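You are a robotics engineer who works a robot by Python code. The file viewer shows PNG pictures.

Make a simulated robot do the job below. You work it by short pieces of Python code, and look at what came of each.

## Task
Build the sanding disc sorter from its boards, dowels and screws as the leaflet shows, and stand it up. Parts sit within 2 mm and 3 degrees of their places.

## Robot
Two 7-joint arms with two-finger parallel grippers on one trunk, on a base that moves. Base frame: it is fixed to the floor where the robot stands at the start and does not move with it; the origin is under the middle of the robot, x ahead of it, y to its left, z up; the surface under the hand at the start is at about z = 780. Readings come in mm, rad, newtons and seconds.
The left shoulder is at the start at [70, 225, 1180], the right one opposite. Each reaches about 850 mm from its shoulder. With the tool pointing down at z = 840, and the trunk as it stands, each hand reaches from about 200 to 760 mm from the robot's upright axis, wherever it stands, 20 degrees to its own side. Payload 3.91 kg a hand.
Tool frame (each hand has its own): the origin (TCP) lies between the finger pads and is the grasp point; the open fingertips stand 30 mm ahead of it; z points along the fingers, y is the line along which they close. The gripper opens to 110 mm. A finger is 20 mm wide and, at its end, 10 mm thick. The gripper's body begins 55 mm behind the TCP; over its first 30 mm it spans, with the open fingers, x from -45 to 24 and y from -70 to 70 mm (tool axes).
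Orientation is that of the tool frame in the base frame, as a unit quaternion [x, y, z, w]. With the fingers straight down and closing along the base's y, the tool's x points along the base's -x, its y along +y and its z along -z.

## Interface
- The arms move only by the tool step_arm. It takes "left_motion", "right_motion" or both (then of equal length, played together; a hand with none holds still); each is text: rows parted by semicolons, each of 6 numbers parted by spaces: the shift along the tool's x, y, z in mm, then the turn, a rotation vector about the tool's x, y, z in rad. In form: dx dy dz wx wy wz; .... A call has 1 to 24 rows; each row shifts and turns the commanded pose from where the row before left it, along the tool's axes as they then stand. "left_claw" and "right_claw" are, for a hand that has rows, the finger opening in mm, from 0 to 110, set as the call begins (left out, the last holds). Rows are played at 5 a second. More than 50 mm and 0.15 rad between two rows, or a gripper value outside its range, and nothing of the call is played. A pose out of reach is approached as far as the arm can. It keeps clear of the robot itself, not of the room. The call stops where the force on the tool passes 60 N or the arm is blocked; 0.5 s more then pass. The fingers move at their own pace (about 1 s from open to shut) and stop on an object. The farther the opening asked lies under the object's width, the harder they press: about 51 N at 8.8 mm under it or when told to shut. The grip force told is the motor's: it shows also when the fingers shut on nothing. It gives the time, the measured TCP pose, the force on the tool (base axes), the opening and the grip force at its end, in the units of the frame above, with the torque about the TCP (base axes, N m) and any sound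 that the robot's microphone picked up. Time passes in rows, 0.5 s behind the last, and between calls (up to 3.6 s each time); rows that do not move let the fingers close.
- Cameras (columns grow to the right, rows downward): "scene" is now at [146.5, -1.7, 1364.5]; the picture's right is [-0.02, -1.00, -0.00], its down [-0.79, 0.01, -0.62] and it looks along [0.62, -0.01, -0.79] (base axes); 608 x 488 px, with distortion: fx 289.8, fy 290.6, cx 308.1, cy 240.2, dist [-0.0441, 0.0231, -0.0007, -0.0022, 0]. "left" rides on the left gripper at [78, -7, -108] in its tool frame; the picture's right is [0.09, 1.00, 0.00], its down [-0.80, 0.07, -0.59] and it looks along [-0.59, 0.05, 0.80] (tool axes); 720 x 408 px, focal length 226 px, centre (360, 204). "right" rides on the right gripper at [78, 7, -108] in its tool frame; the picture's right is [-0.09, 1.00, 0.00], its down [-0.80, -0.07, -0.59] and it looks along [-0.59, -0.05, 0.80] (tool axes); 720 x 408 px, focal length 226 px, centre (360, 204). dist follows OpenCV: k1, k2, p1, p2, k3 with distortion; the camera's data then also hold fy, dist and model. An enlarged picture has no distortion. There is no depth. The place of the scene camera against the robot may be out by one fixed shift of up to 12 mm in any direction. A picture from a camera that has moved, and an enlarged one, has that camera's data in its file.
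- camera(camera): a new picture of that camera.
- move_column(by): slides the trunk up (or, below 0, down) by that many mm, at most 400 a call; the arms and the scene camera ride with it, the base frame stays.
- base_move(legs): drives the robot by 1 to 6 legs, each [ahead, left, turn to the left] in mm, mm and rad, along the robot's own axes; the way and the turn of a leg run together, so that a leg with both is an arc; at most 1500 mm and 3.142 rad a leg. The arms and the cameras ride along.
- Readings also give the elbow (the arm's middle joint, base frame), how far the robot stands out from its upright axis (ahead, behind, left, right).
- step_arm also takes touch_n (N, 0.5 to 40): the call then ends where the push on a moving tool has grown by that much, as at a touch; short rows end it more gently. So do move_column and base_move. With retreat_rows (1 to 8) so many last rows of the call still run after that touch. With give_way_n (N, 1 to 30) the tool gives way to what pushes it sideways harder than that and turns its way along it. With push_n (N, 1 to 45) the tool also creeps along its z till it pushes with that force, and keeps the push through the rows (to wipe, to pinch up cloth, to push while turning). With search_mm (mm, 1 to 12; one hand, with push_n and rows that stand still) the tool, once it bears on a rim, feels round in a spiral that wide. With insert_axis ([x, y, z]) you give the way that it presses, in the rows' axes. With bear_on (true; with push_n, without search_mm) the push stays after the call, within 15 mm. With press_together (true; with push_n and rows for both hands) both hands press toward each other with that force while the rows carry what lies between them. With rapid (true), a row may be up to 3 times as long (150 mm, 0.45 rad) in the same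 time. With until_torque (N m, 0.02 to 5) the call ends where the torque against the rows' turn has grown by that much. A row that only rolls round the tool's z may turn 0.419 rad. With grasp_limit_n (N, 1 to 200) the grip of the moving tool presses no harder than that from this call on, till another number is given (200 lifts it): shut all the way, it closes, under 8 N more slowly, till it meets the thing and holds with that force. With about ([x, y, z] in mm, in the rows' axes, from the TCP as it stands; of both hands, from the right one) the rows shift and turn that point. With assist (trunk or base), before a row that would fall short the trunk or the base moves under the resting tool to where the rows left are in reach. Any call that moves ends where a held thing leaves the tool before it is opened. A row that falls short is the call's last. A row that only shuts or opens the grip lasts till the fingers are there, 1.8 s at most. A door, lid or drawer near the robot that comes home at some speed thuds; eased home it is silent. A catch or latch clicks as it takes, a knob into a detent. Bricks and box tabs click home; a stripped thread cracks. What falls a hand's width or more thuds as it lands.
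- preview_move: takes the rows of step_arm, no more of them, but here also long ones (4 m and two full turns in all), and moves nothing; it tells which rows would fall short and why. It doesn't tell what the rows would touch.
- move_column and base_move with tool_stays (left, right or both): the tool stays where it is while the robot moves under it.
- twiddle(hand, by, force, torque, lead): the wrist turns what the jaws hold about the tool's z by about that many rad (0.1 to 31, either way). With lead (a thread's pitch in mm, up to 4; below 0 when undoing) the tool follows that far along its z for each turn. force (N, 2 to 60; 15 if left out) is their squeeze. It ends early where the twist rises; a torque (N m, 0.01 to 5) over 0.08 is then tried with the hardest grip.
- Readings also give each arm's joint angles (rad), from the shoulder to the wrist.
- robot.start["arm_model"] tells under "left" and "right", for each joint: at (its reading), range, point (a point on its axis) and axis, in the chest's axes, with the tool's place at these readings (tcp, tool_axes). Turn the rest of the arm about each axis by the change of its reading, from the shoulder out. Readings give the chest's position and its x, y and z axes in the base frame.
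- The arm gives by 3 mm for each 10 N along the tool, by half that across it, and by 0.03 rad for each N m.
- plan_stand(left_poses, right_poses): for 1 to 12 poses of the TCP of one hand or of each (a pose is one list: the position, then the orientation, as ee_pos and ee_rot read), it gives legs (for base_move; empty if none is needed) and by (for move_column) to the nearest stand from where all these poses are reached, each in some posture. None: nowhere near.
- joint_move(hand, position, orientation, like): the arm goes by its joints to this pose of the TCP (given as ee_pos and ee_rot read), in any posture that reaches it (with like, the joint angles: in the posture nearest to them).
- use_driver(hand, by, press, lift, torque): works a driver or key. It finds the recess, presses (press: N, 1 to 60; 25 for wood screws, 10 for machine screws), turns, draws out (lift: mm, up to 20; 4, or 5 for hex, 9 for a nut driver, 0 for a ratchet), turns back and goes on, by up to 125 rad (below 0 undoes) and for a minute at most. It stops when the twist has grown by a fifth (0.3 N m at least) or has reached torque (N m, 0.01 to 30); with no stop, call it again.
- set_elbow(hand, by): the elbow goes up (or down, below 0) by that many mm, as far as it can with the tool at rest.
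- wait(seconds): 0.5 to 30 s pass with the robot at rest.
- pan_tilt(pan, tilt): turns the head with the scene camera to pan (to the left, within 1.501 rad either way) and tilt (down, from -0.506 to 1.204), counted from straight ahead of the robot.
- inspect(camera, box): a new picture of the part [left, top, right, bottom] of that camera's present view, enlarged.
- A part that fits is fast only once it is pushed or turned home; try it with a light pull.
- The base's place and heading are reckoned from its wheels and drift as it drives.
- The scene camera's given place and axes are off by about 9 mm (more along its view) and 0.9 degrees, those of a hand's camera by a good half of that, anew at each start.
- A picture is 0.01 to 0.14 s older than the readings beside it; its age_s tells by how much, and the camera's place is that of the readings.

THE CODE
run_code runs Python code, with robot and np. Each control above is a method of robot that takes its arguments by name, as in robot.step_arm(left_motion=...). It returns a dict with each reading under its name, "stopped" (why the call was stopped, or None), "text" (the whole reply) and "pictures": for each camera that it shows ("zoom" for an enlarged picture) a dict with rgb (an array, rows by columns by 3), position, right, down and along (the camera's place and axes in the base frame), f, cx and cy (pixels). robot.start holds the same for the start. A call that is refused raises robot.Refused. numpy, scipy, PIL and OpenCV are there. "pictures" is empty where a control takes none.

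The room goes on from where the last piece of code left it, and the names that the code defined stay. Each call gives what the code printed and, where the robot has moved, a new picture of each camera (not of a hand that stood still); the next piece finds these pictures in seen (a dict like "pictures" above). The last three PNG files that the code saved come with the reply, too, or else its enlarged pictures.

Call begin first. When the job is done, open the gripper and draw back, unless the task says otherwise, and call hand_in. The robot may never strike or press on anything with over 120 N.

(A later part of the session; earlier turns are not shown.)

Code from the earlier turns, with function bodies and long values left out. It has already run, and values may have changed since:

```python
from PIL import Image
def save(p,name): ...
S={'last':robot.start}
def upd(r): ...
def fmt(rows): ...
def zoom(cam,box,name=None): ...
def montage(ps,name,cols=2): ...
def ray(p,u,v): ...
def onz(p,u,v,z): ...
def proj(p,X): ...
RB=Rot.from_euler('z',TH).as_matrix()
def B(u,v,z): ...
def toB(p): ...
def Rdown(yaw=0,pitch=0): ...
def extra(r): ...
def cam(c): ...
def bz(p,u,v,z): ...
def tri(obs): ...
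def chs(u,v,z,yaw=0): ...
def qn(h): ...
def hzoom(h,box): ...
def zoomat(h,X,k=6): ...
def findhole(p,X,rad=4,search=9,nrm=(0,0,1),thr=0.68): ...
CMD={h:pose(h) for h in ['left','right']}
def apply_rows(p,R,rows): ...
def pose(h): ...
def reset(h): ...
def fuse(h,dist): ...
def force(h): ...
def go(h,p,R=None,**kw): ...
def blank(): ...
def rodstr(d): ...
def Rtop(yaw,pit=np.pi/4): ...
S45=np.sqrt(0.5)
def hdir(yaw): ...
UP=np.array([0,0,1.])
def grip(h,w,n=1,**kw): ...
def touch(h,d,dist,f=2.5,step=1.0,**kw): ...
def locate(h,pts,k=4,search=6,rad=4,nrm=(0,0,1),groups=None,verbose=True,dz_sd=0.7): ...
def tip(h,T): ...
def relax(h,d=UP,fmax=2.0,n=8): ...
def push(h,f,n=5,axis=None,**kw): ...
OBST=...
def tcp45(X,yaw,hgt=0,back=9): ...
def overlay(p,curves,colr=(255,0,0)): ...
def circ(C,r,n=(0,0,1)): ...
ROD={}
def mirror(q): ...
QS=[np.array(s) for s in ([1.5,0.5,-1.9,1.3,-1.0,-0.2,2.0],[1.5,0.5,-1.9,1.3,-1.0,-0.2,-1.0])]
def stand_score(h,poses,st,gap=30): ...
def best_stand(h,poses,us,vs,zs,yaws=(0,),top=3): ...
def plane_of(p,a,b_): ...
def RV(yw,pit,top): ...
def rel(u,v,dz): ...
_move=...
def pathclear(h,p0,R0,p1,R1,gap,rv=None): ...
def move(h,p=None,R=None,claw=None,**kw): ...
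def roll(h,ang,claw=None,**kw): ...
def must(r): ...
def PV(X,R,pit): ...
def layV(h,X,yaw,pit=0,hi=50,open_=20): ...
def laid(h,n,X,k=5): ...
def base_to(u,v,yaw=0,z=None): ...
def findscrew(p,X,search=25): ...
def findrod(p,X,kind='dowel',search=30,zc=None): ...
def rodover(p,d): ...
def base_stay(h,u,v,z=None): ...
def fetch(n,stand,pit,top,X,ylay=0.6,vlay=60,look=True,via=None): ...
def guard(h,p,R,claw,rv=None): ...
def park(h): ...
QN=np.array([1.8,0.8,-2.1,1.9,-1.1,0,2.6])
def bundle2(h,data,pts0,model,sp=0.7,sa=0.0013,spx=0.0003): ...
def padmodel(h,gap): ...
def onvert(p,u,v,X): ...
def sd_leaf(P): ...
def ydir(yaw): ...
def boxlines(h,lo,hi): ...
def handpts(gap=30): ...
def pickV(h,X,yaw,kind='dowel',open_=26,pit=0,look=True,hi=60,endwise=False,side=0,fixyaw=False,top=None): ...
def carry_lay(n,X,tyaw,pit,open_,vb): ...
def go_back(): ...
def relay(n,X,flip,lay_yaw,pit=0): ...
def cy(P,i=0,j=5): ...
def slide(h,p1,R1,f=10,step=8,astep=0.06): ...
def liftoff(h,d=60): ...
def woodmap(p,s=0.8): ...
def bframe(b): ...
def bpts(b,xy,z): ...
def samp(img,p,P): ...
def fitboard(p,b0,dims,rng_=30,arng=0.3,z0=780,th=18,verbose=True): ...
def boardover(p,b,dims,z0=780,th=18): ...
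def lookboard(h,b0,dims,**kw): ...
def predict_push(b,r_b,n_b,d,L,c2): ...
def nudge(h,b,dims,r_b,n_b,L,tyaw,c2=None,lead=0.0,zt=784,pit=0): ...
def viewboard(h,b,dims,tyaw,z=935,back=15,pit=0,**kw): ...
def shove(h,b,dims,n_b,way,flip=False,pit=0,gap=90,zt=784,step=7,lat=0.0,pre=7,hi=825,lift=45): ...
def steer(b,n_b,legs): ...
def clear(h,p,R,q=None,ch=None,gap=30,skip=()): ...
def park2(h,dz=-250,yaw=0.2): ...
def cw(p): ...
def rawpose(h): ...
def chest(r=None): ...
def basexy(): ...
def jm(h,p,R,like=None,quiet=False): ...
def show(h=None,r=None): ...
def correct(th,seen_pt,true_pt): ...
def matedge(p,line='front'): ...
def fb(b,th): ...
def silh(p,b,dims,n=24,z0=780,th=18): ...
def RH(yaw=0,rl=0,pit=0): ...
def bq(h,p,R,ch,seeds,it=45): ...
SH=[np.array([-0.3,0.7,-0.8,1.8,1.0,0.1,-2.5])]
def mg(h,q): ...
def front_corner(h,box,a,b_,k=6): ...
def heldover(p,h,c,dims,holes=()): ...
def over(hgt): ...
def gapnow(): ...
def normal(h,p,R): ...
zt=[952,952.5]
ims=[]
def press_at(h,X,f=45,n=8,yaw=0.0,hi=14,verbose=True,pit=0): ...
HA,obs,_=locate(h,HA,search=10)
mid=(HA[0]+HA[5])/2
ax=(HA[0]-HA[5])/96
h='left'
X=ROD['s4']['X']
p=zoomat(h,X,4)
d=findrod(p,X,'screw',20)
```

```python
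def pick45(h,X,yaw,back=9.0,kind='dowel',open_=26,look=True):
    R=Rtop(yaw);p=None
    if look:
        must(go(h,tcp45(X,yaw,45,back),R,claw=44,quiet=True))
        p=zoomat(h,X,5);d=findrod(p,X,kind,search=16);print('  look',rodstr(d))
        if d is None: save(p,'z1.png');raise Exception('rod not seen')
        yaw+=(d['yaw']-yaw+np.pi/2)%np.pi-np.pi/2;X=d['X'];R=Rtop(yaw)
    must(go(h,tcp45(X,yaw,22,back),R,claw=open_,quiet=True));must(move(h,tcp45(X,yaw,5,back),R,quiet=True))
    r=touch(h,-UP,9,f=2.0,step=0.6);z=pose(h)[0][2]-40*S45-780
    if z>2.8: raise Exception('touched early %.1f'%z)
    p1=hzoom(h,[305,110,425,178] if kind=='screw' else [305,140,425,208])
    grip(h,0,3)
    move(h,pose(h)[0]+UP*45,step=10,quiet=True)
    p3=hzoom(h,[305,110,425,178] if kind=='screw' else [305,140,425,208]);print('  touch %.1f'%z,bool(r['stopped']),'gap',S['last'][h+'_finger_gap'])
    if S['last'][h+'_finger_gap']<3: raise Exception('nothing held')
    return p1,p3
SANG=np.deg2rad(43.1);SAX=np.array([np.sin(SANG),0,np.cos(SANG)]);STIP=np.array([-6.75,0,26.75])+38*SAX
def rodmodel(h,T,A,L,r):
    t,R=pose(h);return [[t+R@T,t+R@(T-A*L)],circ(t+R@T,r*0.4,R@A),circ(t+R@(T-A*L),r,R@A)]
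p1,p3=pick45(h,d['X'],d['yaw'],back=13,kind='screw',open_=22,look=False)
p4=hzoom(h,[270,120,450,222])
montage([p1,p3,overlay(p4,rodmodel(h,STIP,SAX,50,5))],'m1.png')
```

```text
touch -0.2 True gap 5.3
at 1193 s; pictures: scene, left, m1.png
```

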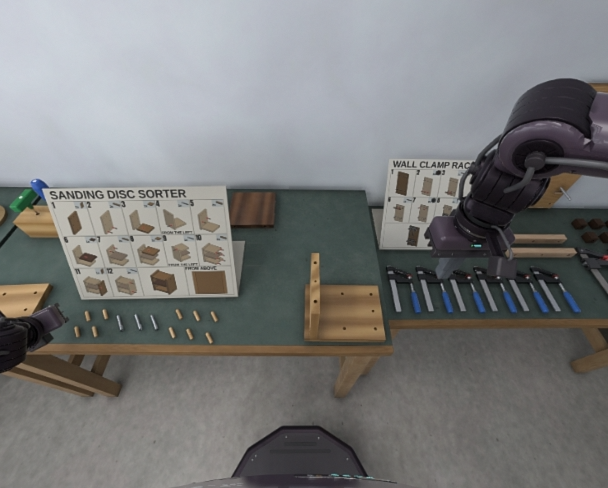

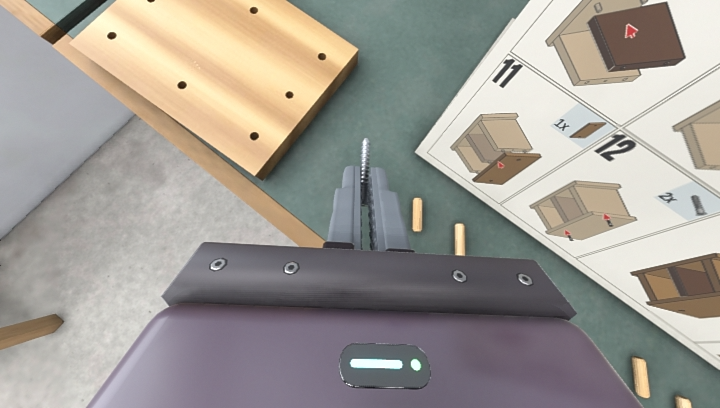

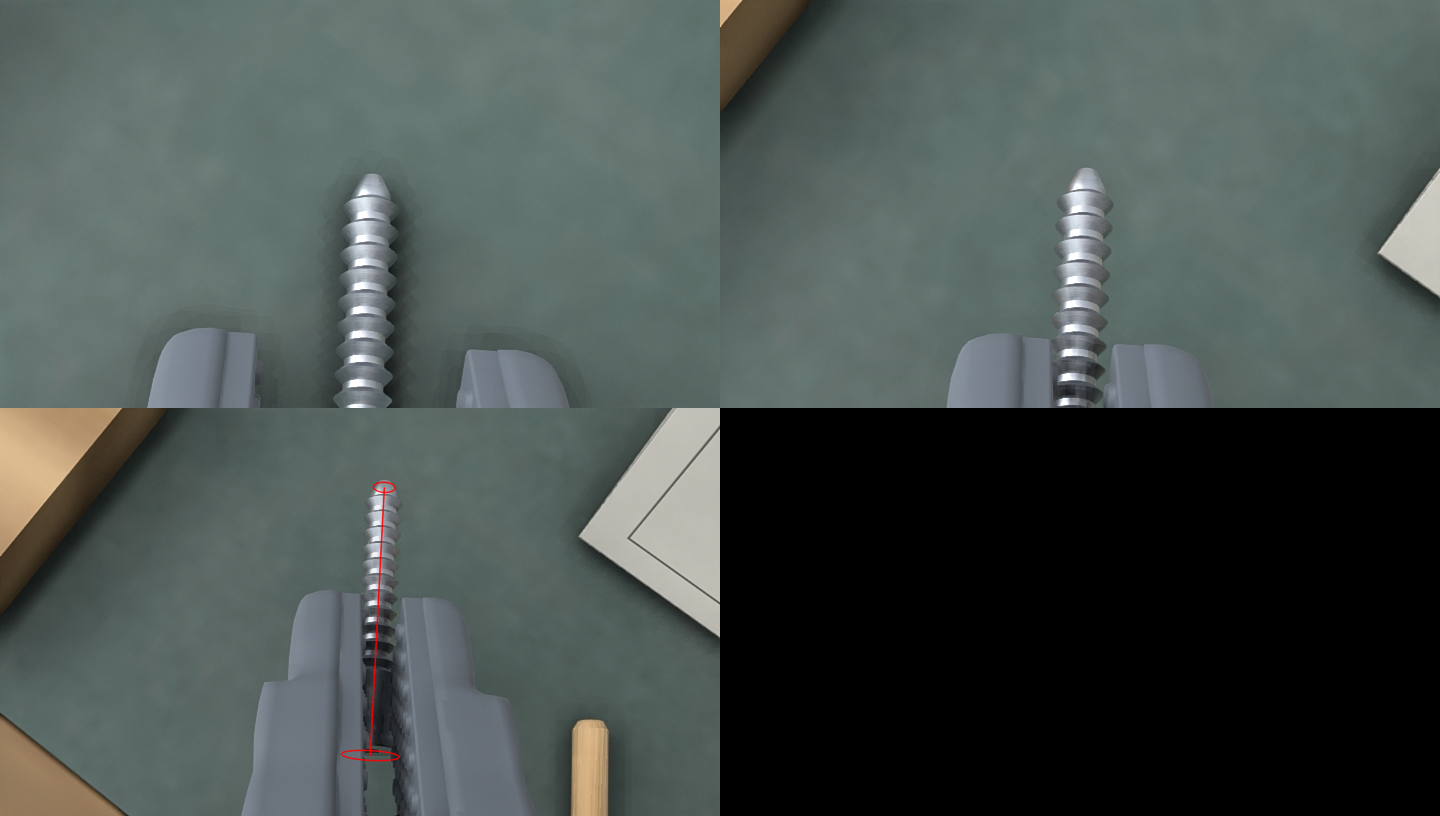

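```python
must(move('left',B(380,300,950),Rtop(0.2),quiet=True));roll('left',-np.pi);print(qn('left'))
h='right'
base_to(-70,-110)
must(move(h,B(500,-260,1040),Rdown(0.5,0),claw=44,quiet=True))
HA,obs,_=locate(h,HA,search=12);mid=(HA[0]+HA[5])/2;yawA=np.arctan2(*toB(HA[0]-HA[5])[[1,0]]);print(toB(mid),yawA);blank()
must(move(h,B(350,-240,990),Rdown(0,0.9),quiet=True));print(qn(h))
RI=RH(yawA,np.pi);CB=np.r_[mid[:2],873]
go(h,CB-hdir(yawA)*125,RI);print(qn(h))
```

```text
[ 1.227  1.881 -2.129  2.154  0.12  -0.44   1.517]
base [ -68.804 -109.282   -0.001]
  holes [1, 2, 4, 6] shift [-0.53 -0.03  0.16] yaw -0.0022 rms 0.11 r [3.9, 3.89, 3.6, 3.91]
[ 473.244 -186.114  798.544] -0.019949359349344848
[ 1.566  0.714 -2.269  2.279 -0.56  -1.314  2.63 ]
right p [ 347.1 -183.1  874. ] z [ 1.    -0.022 -0.004] y [ 0.022  1.    -0.002] F [1.  0.3 0. ] M [ 0.01  0.   -0.04] gap 43.7 0.1
[ 0.141  0.302 -1.508  1.271  1.447 -0.11   0.604]
at 1207 s; pictures: scene, right, left, n.png
```

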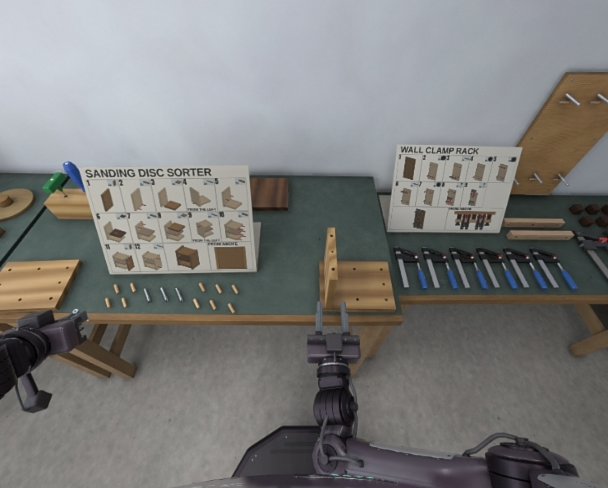

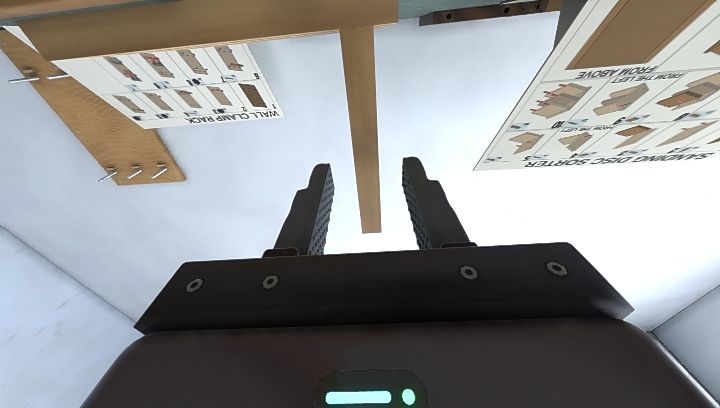

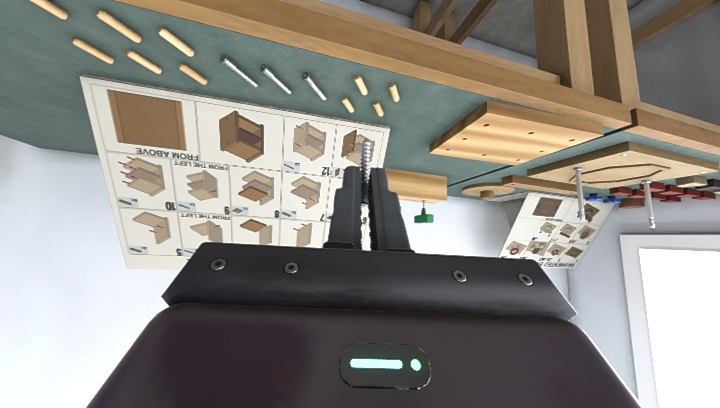

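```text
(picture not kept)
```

```python
def elbow(h,by):
    r=upd(robot.set_elbow(hand=h,by=by));extra(r);fuse(h,100);print(h,qn(h))
HA[:,2]=798
elbow(h,-70)
r=move(h,CB-hdir(yawA)*35,RI,step=10,touch_n=4)
grip(h,24,1);grip(h,0,3);show(h)
z0=hzoom(h,[180,0,540,204])
r=move(h,pose(h)[0]+UP*12,step=2,contact=True,tail=2)
z1=hzoom(h,[180,0,540,204]);ps=cam('scene');uv=proj(ps,B(470,-240,850))[0];z2=zoom('scene',[uv[0]-65,uv[1]-55,uv[0]+65,uv[1]+55])
montage([z0,z1,z2],'m1.png')
```

```text
!! right hand out of reach, approached as far as the arm can: row 1
right [-0.066  0.262 -1.175  1.346  1.23   0.134  0.476]
  (close: {'bench': 23, 'asm1': 13} )
right p [ 438.6 -184.7  872.8] z [ 1.    -0.022 -0.003] y [ 0.022  1.    -0.002] F [0.1 0.4 0.6] M [-0.03 -0.01  0.02] gap 43.7 0.1
right p [ 438.5 -184.6  873.3] z [ 1.    -0.021  0.005] y [ 0.021  1.    -0.002] F [-0.8 -0.1  3.6] M [0.05 0.39 0.15] gap 18.1 50.8
  (close: {'bench': 23, 'asm1': 13} )
right p [ 440.  -185.7  885. ] z [ 1.    -0.024 -0.003] y [0.024 1.    0.005] F [ 0.3 -0.  -6.7] M [ 0.28  0.23 -0.02] gap 18.1 50.8
at 1216 s; pictures: scene, right, m1.png
```

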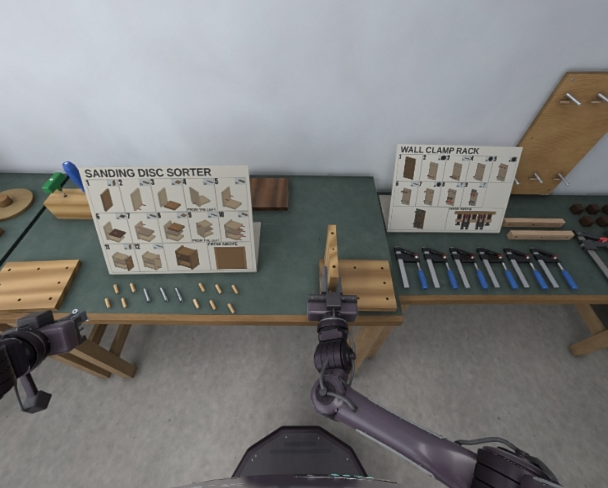

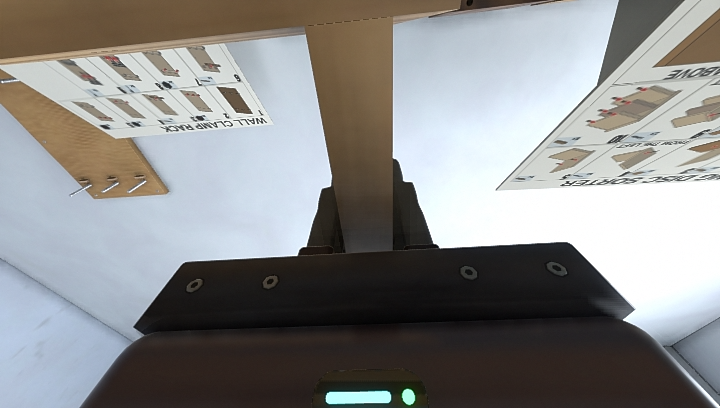

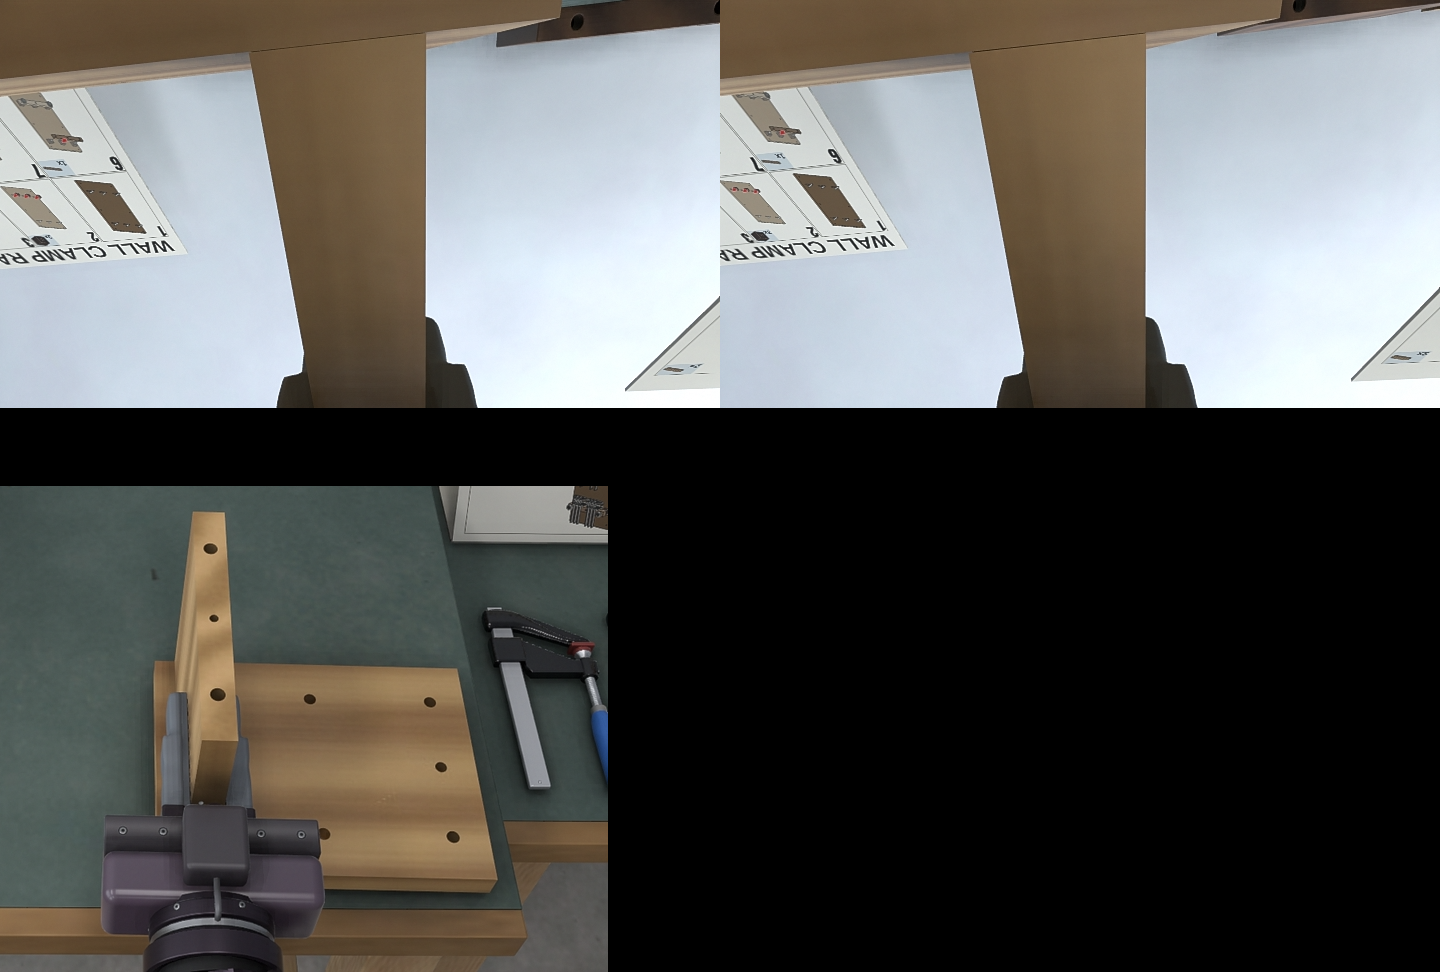

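```python
del OBST['asm1']
def sroll(h,ang,step=0.13):
    n=int(np.ceil(abs(ang)/step));rows=[[0,0,0,0,0,ang/n]]*n
    t=robot.preview_move(**{h+'_motion':fmt([[0,0,0,0,0,ang/12]]*12)})['text']
    if 'every row' not in t: raise Exception(t)
    for i in range(0,n,24):
        r=upd(robot.step_arm(**{h+'_motion':fmt(rows[i:i+24])}));extra(r)
        if r['stopped'] or 'out of reach' in r['text']: reset(h);raise Exception('roll stopped')
    CMD[h]=apply_rows(*CMD[h],rows);fuse(h,100)
must(move(h,B(436,-225,910),RH(0.1,np.pi),step=8,astep=0.03))
sroll(h,-np.pi,0.11);show(h);print(qn(h))
go(h,B(436,-225,866),RH(0.1,0),step=8)
z1=hzoom(h,[180,0,540,204]);save(z1,'z1.png')
```

```text
right p [ 434.9 -226.4  909.1] z [0.995 0.101 0.   ] y [-0.101  0.995  0.   ] F [ 0.9  0.6 -6.8] M [ 0.27  0.28 -0.02] gap 18.1 50.6
right p [ 436.7 -225.9  910. ] z [0.994 0.105 0.001] y [ 0.105 -0.994  0.001] F [ 0.6  0.2 -6.3] M [-0.3   0.21  0.02] gap 18.1 50.8
[ 0.41   0.529 -1.611  1.4    1.26  -0.241 -2.375]
right p [ 436.8 -225.   865.6] z [0.995 0.102 0.001] y [ 0.102 -0.995 -0.001] F [-0.2  1.1 -6.8] M [-0.33  0.22  0.03] gap 18.1 51.0
at 1226 s; pictures: scene, right, z1.png
```

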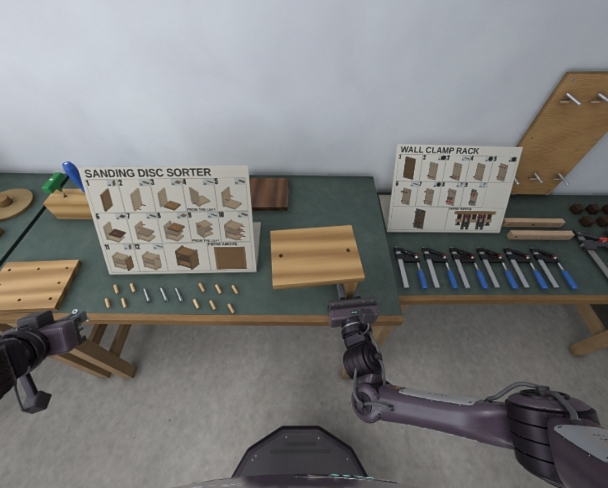

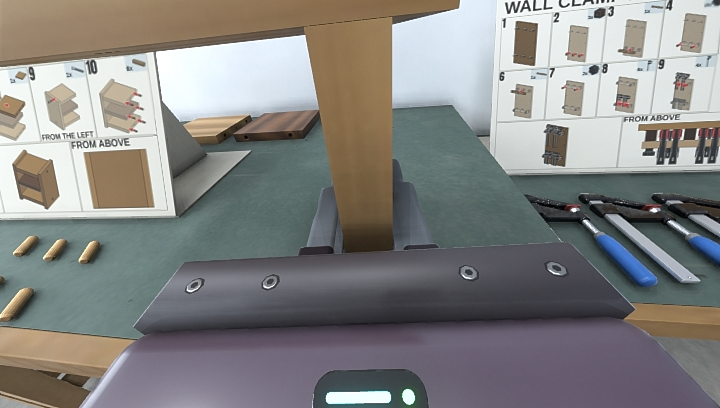

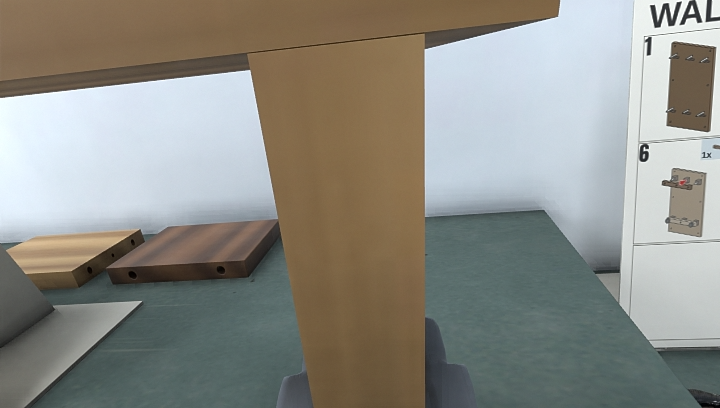

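```python
base_stay('right',-10,-170)
print(qn('right'))
go('right',B(436,-225,863),RH(0.1,0),quiet=True)
r=touch('right',-UP,14,f=7,step=0.8);show('right')
t,R=pose('right');HS=np.r_[(t+R[:,2]*35)[:2],948];print(toB(HS))
OBST['asm1']=((385,-255,930),(555,-35,949))
h='left'
must(move(h,B(400,60,1070),Rdown(-0.6,SANG),quiet=True))
RS=Rdown(-0.85,SANG)
go(h,HS+UP*30-RS@STIP,RS);print(qn(h))
p=zoomat(h,HS+UP*10,5);d=findhole(p,HS,rad=5,search=10);print(d)
ps=cam('scene');uv=proj(ps,HS+UP*50)[0];z2=zoom('scene',[uv[0]-50,uv[1]-45,uv[0]+50,uv[1]+35])
montage([overlay(p,[circ(HS,5)]+rodmodel(h,STIP,SAX,50,5)),z2],'m1.png')
```

```text
base [ -12.555 -172.745   -0.001] hand [ 436. -226.  866.]
[ 0.269  0.312 -1.625  1.203  1.368 -0.155 -2.423]
right p [ 438.  -225.5  853.5] z [ 0.995  0.097 -0.003] y [ 0.097 -0.995  0.002] F [ 1.5 -0.2 -3.3] M [-0.26  0.29 -0.04] gap 18.1 50.9
[ 471.052 -221.627  948.   ]
left p [ 454.8 -207.  1031.1] z [ 0.453 -0.514 -0.728] y [0.751 0.661 0.   ] F [-0.4 -0.2 -0.1] M [ 0.02 -0.03  0.01] gap 5.6 51.0
[ 1.332  0.653 -1.682  2.016 -0.639 -0.552  1.742]
None
at 1238 s; pictures: scene, right, left, m1.png
```

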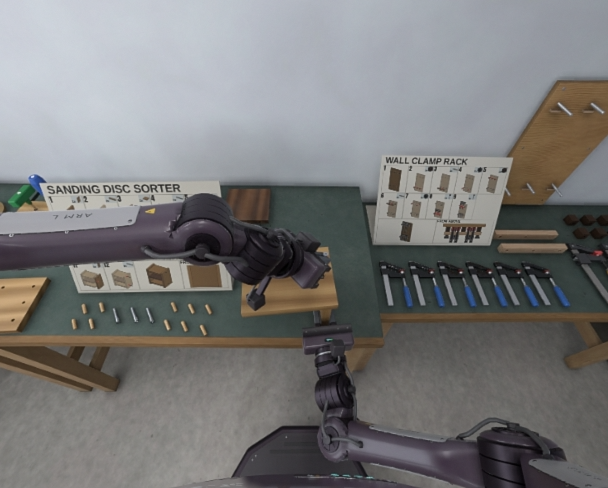

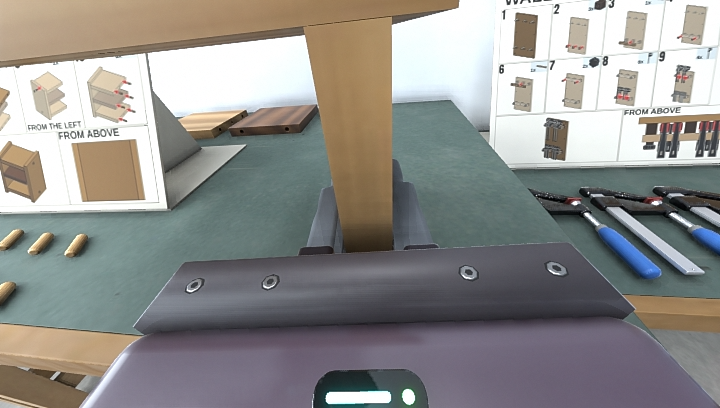

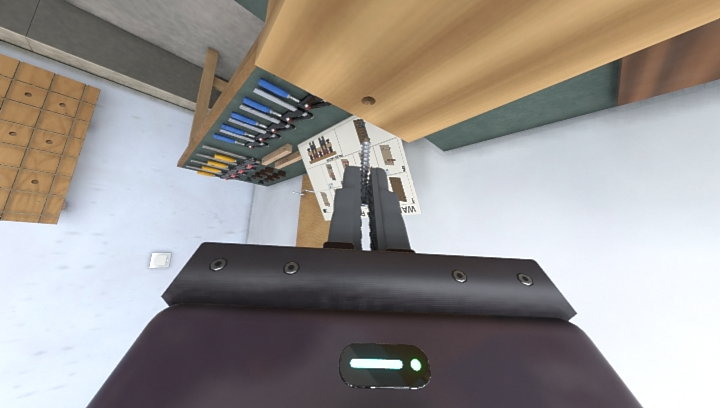

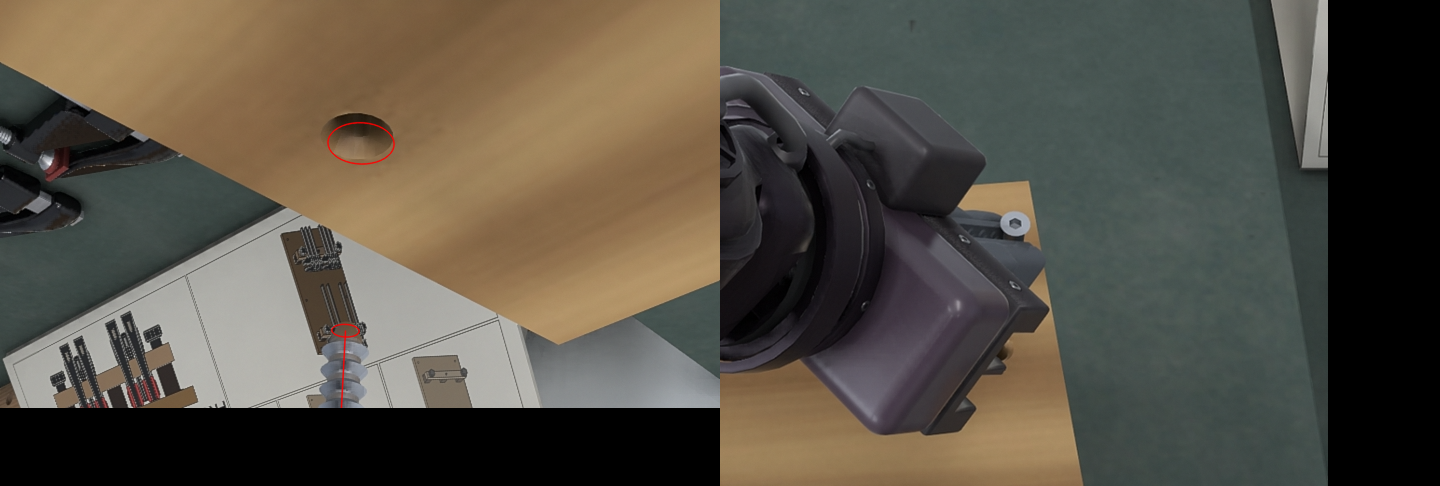

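```python
X1=onz(p,358,135.5,948);print(toB(X1));HS2=(HS+X1)/2
move(h,HS2+UP*4-RS@STIP,step=10,quiet=True)
p1=hzoom(h,[305,105,425,173])
r=touch(h,-UP,16,f=3,step=1.0);print('tip depth %.1f'%(948-tip(h,STIP)[2]),force(h).round(1),r['stopped'])
p2=hzoom(h,[305,115,425,183])
montage([overlay(p1,[circ(HS2,5.5)]),p2],'m1.png')
```

```text
[ 469.277 -220.582  948.   ]
tip depth 7.4 [-0.3  0.7 -0.4] stopped in row 13 (left hand): the force on the tool changed by as much as was asked; the commanded pose now lies on the row's line, as far along as the tool got
at 1242 s; pictures: scene, right, left, m1.png
```

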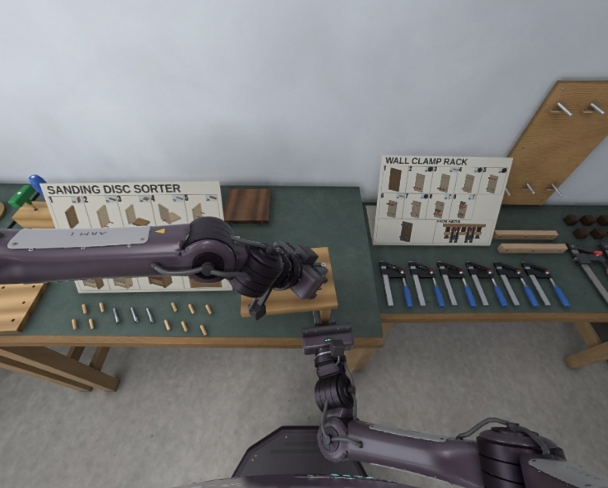

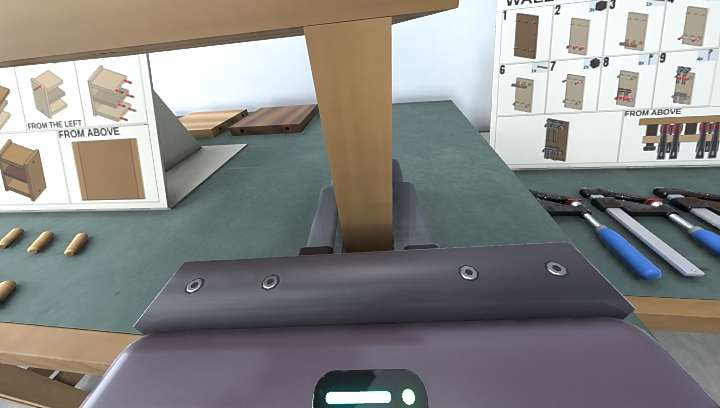

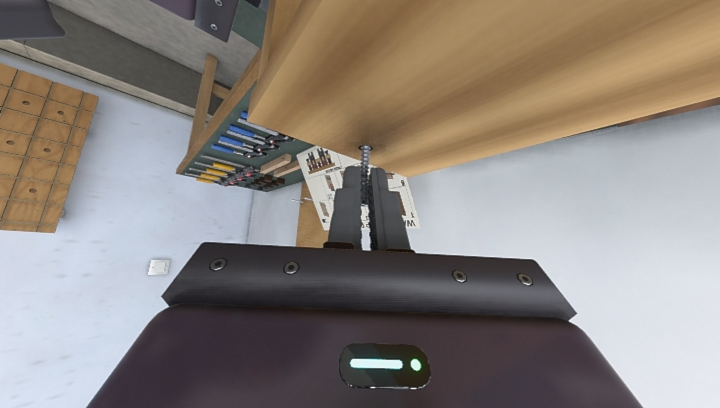

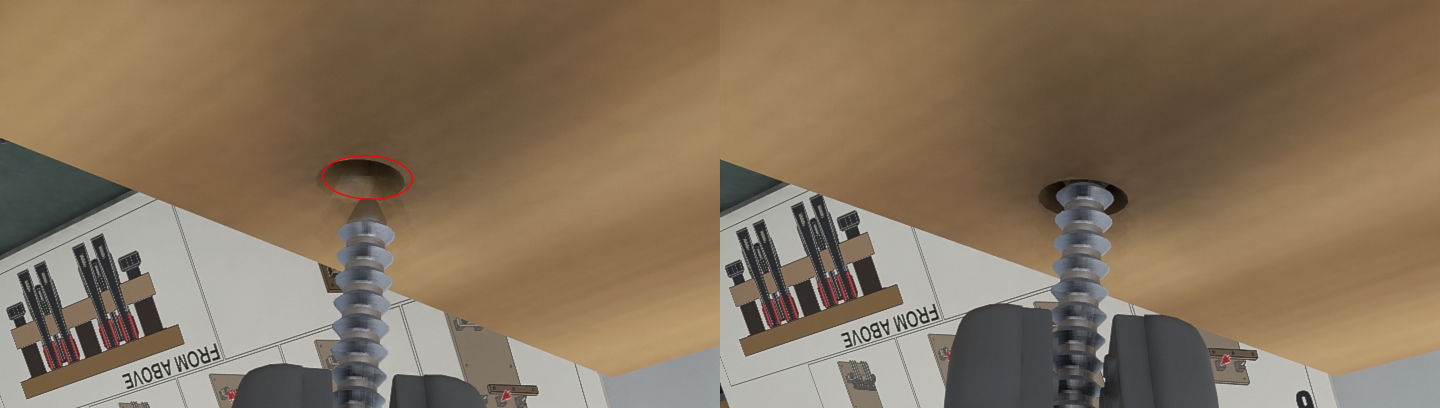

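```python
def meas(h,T): t,R=rawpose(h);return t+R@T
for k in range(9):
    r=move(h,pose(h)[0]-UP*2,contact=True,quiet=True,tail=1);F=force(h)
    print('cmd %.1f meas %.1f'%(948-tip(h,STIP)[2],948-meas(h,STIP)[2]),F.round(1))
    if F[2]>6 or np.hypot(*F[:2])>6: break
p2=hzoom(h,[305,140,425,208]);save(p2,'z1.png')
```

```text
cmd 9.4 meas 8.5 [-1.1 -0.5 -0.3]
cmd 11.4 meas 9.7 [0.3 0.2 0.6]
cmd 13.4 meas 13.4 [ 0.3 -0.3  0.1]
cmd 15.4 meas 13.6 [-0.  -0.9  0.7]
cmd 17.4 meas 17.5 [ 2.  -1.6  0.9]
cmd 19.4 meas 18.7 [-0.2 -0.2  0.6]
cmd 21.4 meas 20.8 [ 0.1 -0.9  0.3]
cmd 23.4 meas 20.8 [ 1.3 -1.3  3.7]
cmd 25.4 meas 20.9 [-1.8 -0.1  8.9]
at 1247 s; pictures: scene, right, left, z1.png
```

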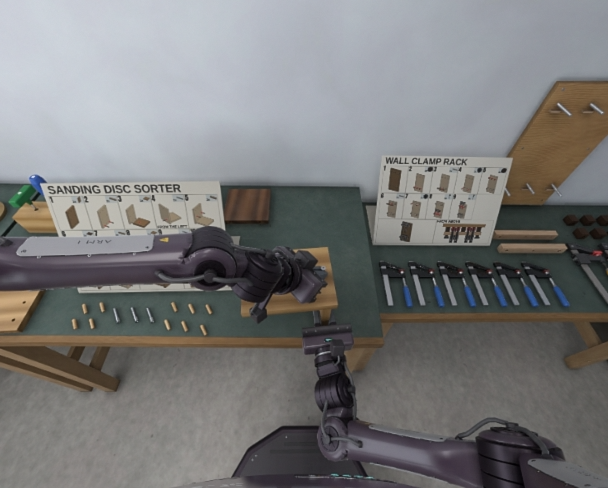

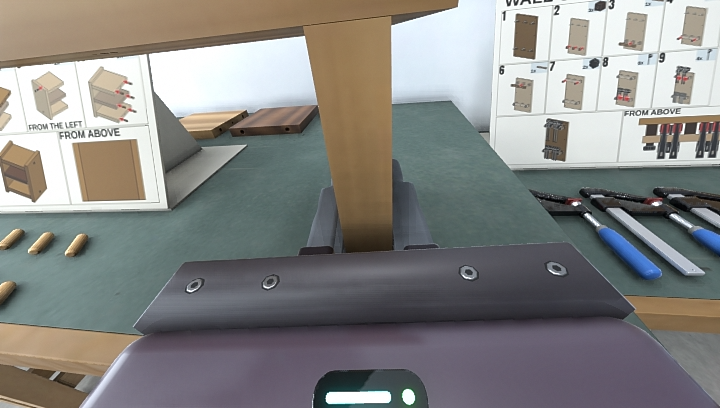

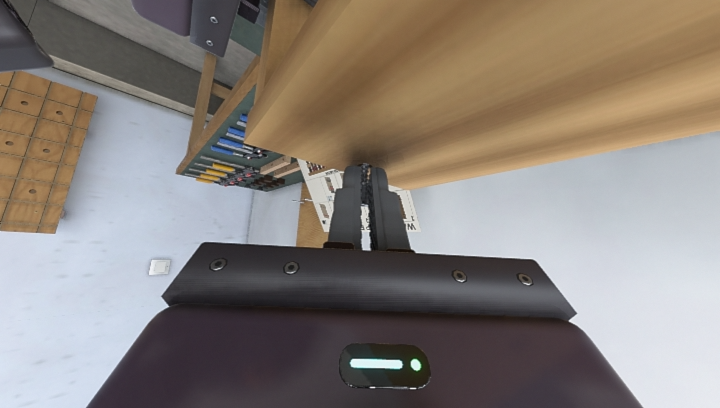

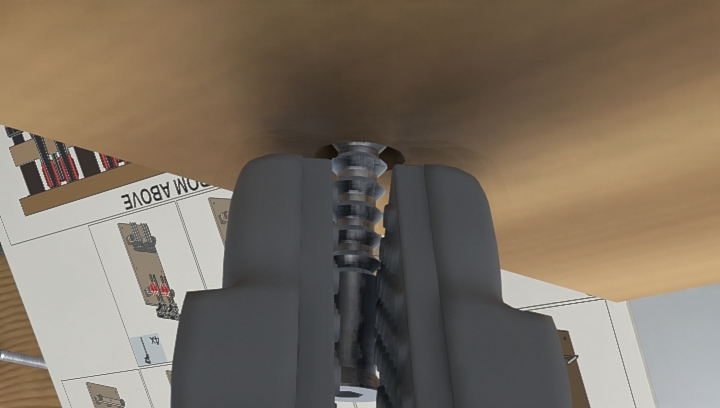

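```python
relax(h,fmax=2.5);grip(h,24,2);reset(h)
move(h,pose(h)[0]+UP*45,step=10,quiet=True)
p=zoomat(h,HS+UP*15,5);save(p,'z1.png')
must(move(h,B(400,60,1130),Rdown(-0.4,0.3),quiet=True))
must(move(h,rel(440,250,-190),Rdown(-0.1,0.1),claw=60,quiet=True));print(qn(h))
move('right',pose('right')[0]+UP*12,step=3,contact=True,tail=1);reset('right');elbow('right',-60)
base_stay('right',40,30);base_stay('right',170,230);print(qn('right'));show('right')
```

```text
[ 2.068  1.014 -1.909  2.063 -1.473  0.182  2.496]
right p [ 436.4 -224.9  864.8] z [ 0.995  0.097 -0.002] y [ 0.097 -0.995  0.007] F [ 0.   0.4 -6.5] M [-0.34  0.21  0.  ] gap 18.1 51.3
  !! right hand out of reach, approached as far as the arm can: row 1
right [ 0.045  0.281 -1.246  1.274  1.152  0.112 -2.592]
base [40.567 31.458  0.   ] hand [ 436. -227.  866.]
base [169.596 223.515  -0.001] hand [ 436. -232.  866.]
[-0.487  0.935 -0.942  1.133  1.478  0.449 -1.702]
right p [ 435.7 -231.6  865.5] z [ 0.995  0.102 -0.001] y [ 0.102 -0.995  0.004] F [ 0.3 -0.3 -5.8] M [-0.35  0.18 -0.07] gap 18.1 50.6
at 1267 s; pictures: scene, right, left, z1.png
```

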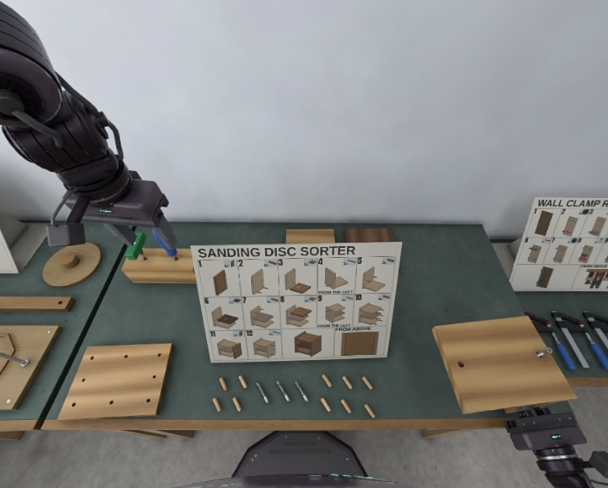

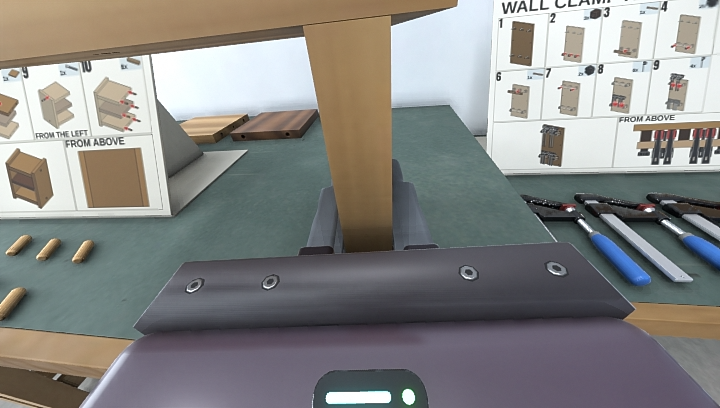

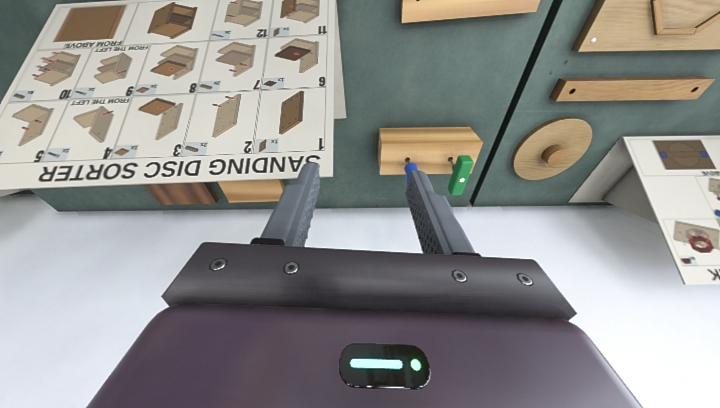

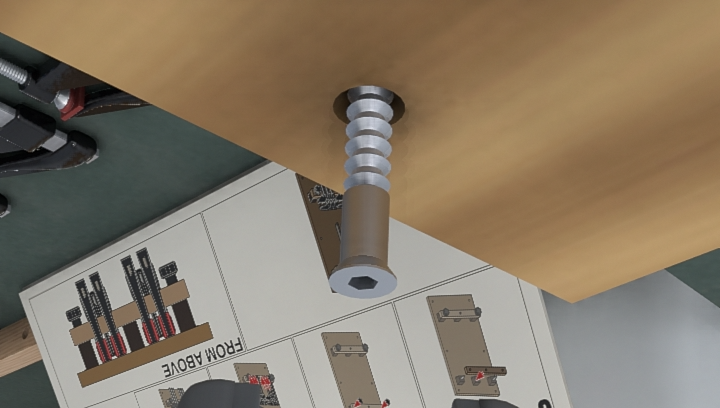

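```python
h='left'
must(move(h,B(680,660,1080),Rdown(-0.1,0.1),quiet=True));go(h,B(712,645,985),Rdown(0,0.15),claw=60,quiet=True)
V1=zoomat(h,B(755,641,890),4)
must(move(h,B(730,690,1010),Rdown(-0.8,0.1),quiet=True));go(h,B(755,700,960),Rdown(-np.pi/2,0.3),quiet=True)
V2=zoomat(h,B(755,641,890),3)
montage([V1,V2],'m1.png')
```

```text
at 1276 s; pictures: scene, left, m1.png
```

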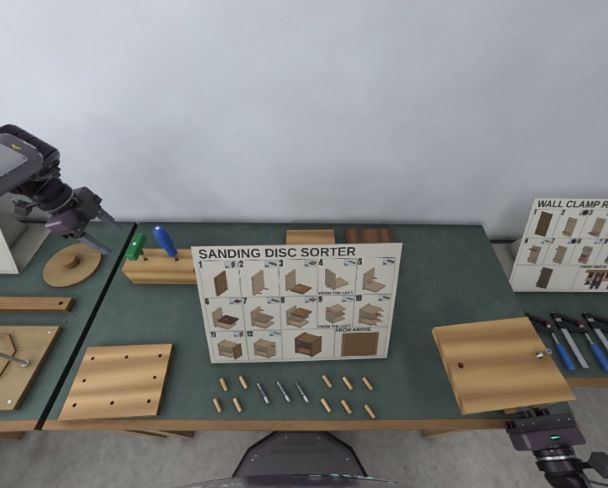

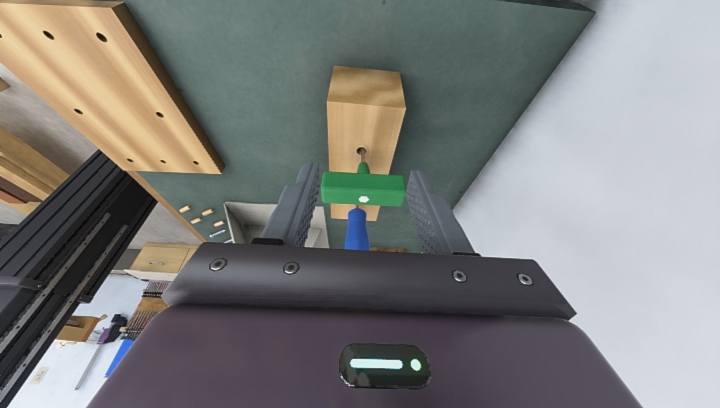

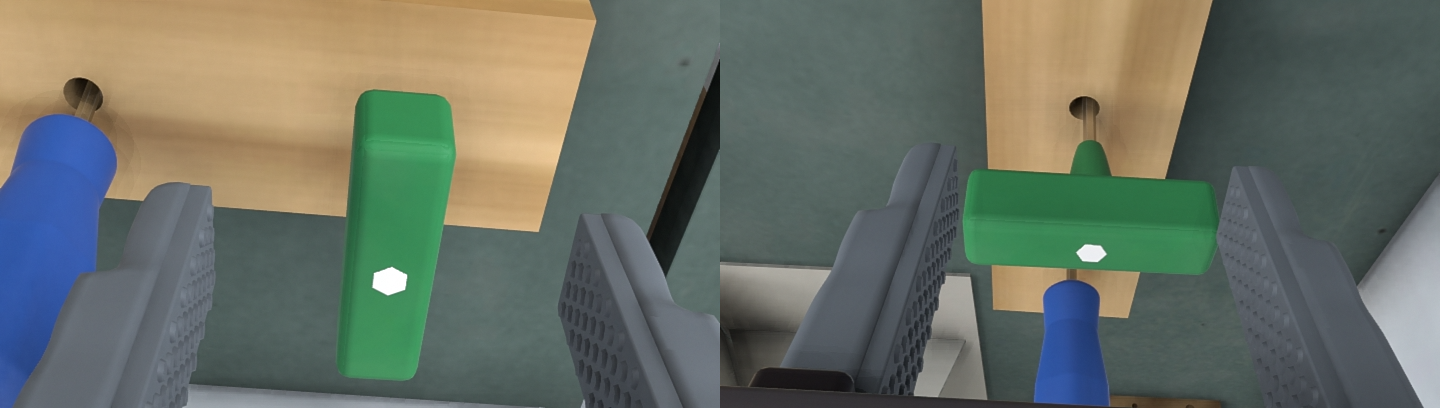

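```python
def whitespot(p,uv,r=30):
    im=p['rgb'].astype(int);yy,xx=np.mgrid[:im.shape[0],:im.shape[1]];m=(im.min(2)>200)&(np.hypot(xx-uv[0],yy-uv[1])<r);return xx[m].mean()+.5,yy[m].mean()+.5
TOP,e=tri([(V1,*whitespot(V1,(389,281))),(V2,*whitespot(V2,(371,253)))]);print('top',toB(TOP),e)
HG=onz(V2,364.5,108,850.5);print('hole',toB(HG),'blue hole',bz(V1,83,95,850.5))
def onplane(p,u,v,X,n): o,d=ray(p,u,v);return o+d*((X-o)@n)/(d@n)
vv=RB[:,1];uu=RB[:,0]
for uv in [(370,112),(370,138),(371,160)]: print('shaft',toB(onplane(V2,*uv,TOP,vv)))
print('bar edges',[toB(onplane(V2,*uv,TOP+vv*10,vv)).round(1) for uv in [(255,170),(487,181),(246,215),(497,226)]])
print('bar in V1',[bz(V1,*uv,TOP[2]-2) for uv in [(353,160),(337,365),(455,160),(418,370)]])
z=hzoom(h,[325,130,405,175]);save(z,'z1.png')
```

```text
top [758.392 648.397 915.939] [0.23, 0.23]
hole [755.32  647.179 850.5  ] blue hole [753.8 561.8 850.5]
shaft [757.218 648.397 853.8  ]
shaft [757.408 648.397 866.927]
shaft [757.891 648.397 877.351]
bar edges [array([722.2, 658.4, 895.2]), array([793. , 658.4, 892.9]), array([721.7, 658.4, 913. ]), array([794.4, 658.4, 910.7])]
bar in V1 [array([726.5, 637.6, 913.9]), array([790.1, 637.5, 913.9]), array([724.6, 659.3, 913.9]), array([790. , 659. , 913.9])]
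at 1276 s; pictures: z1.png
```

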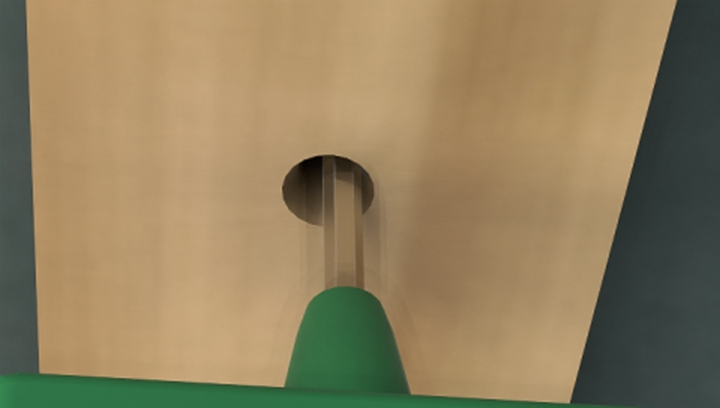

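```python
SKIP={'green'};OBST['drivers']=((736,541,850),(774,581,980))
RD=Rdown(-0.003,-0.028);PD=TOP+RD[:,2]*16
must(move(h,B(735,690,1010),Rdown(-0.8,0.1),quiet=True));must(move(h,B(750,660,1010),RD,claw=40,quiet=True))
go(h,PD-RD[:,2]*60,RD,quiet=True)
za=hzoom(h,[290,90,470,192])
r=move(h,PD,step=8,touch_n=4)
zb=hzoom(h,[270,90,470,203])
grip(h,26,1);grip(h,0,3);show(h)
zc=hzoom(h,[270,90,470,203])
DRV=dict(hole=HG.copy(),P=PD.copy(),R=RD.copy())
r=move(h,PD-RD[:,2]*90,step=6,touch_n=8,contact=True);reset(h)
zd=hzoom(h,[270,60,470,173])
montage([za,zb,zc,zd],'m1.png')
```

```text
(close: {'block': 18, 'drivers': 9} )
left p [757.9 647.4 898.8] z [-0.028 -0.001 -1.   ] y [ 0.005  1.    -0.001] F [-0.2  0.4  0.3] M [ 0.02 -0.02 -0.01] gap 40.3 0.0
left p [758.2 647.8 899.1] z [-0.034 -0.001 -0.999] y [ 0.007  1.    -0.002] F [ 0.6  0.5 -0.2] M [ 0.01  0.   -0.01] gap 21.3 50.7
  (close: {'block': 48, 'drivers': 10} )
left p [761.3 649.4 991.1] z [-0.034 -0.001 -0.999] y [ 0.007  1.    -0.002] F [-1.3 -0.2 -0.7] M [-0.01 -0.    0.02] gap 21.3 51.0
at 1291 s; pictures: scene, left, m1.png
```

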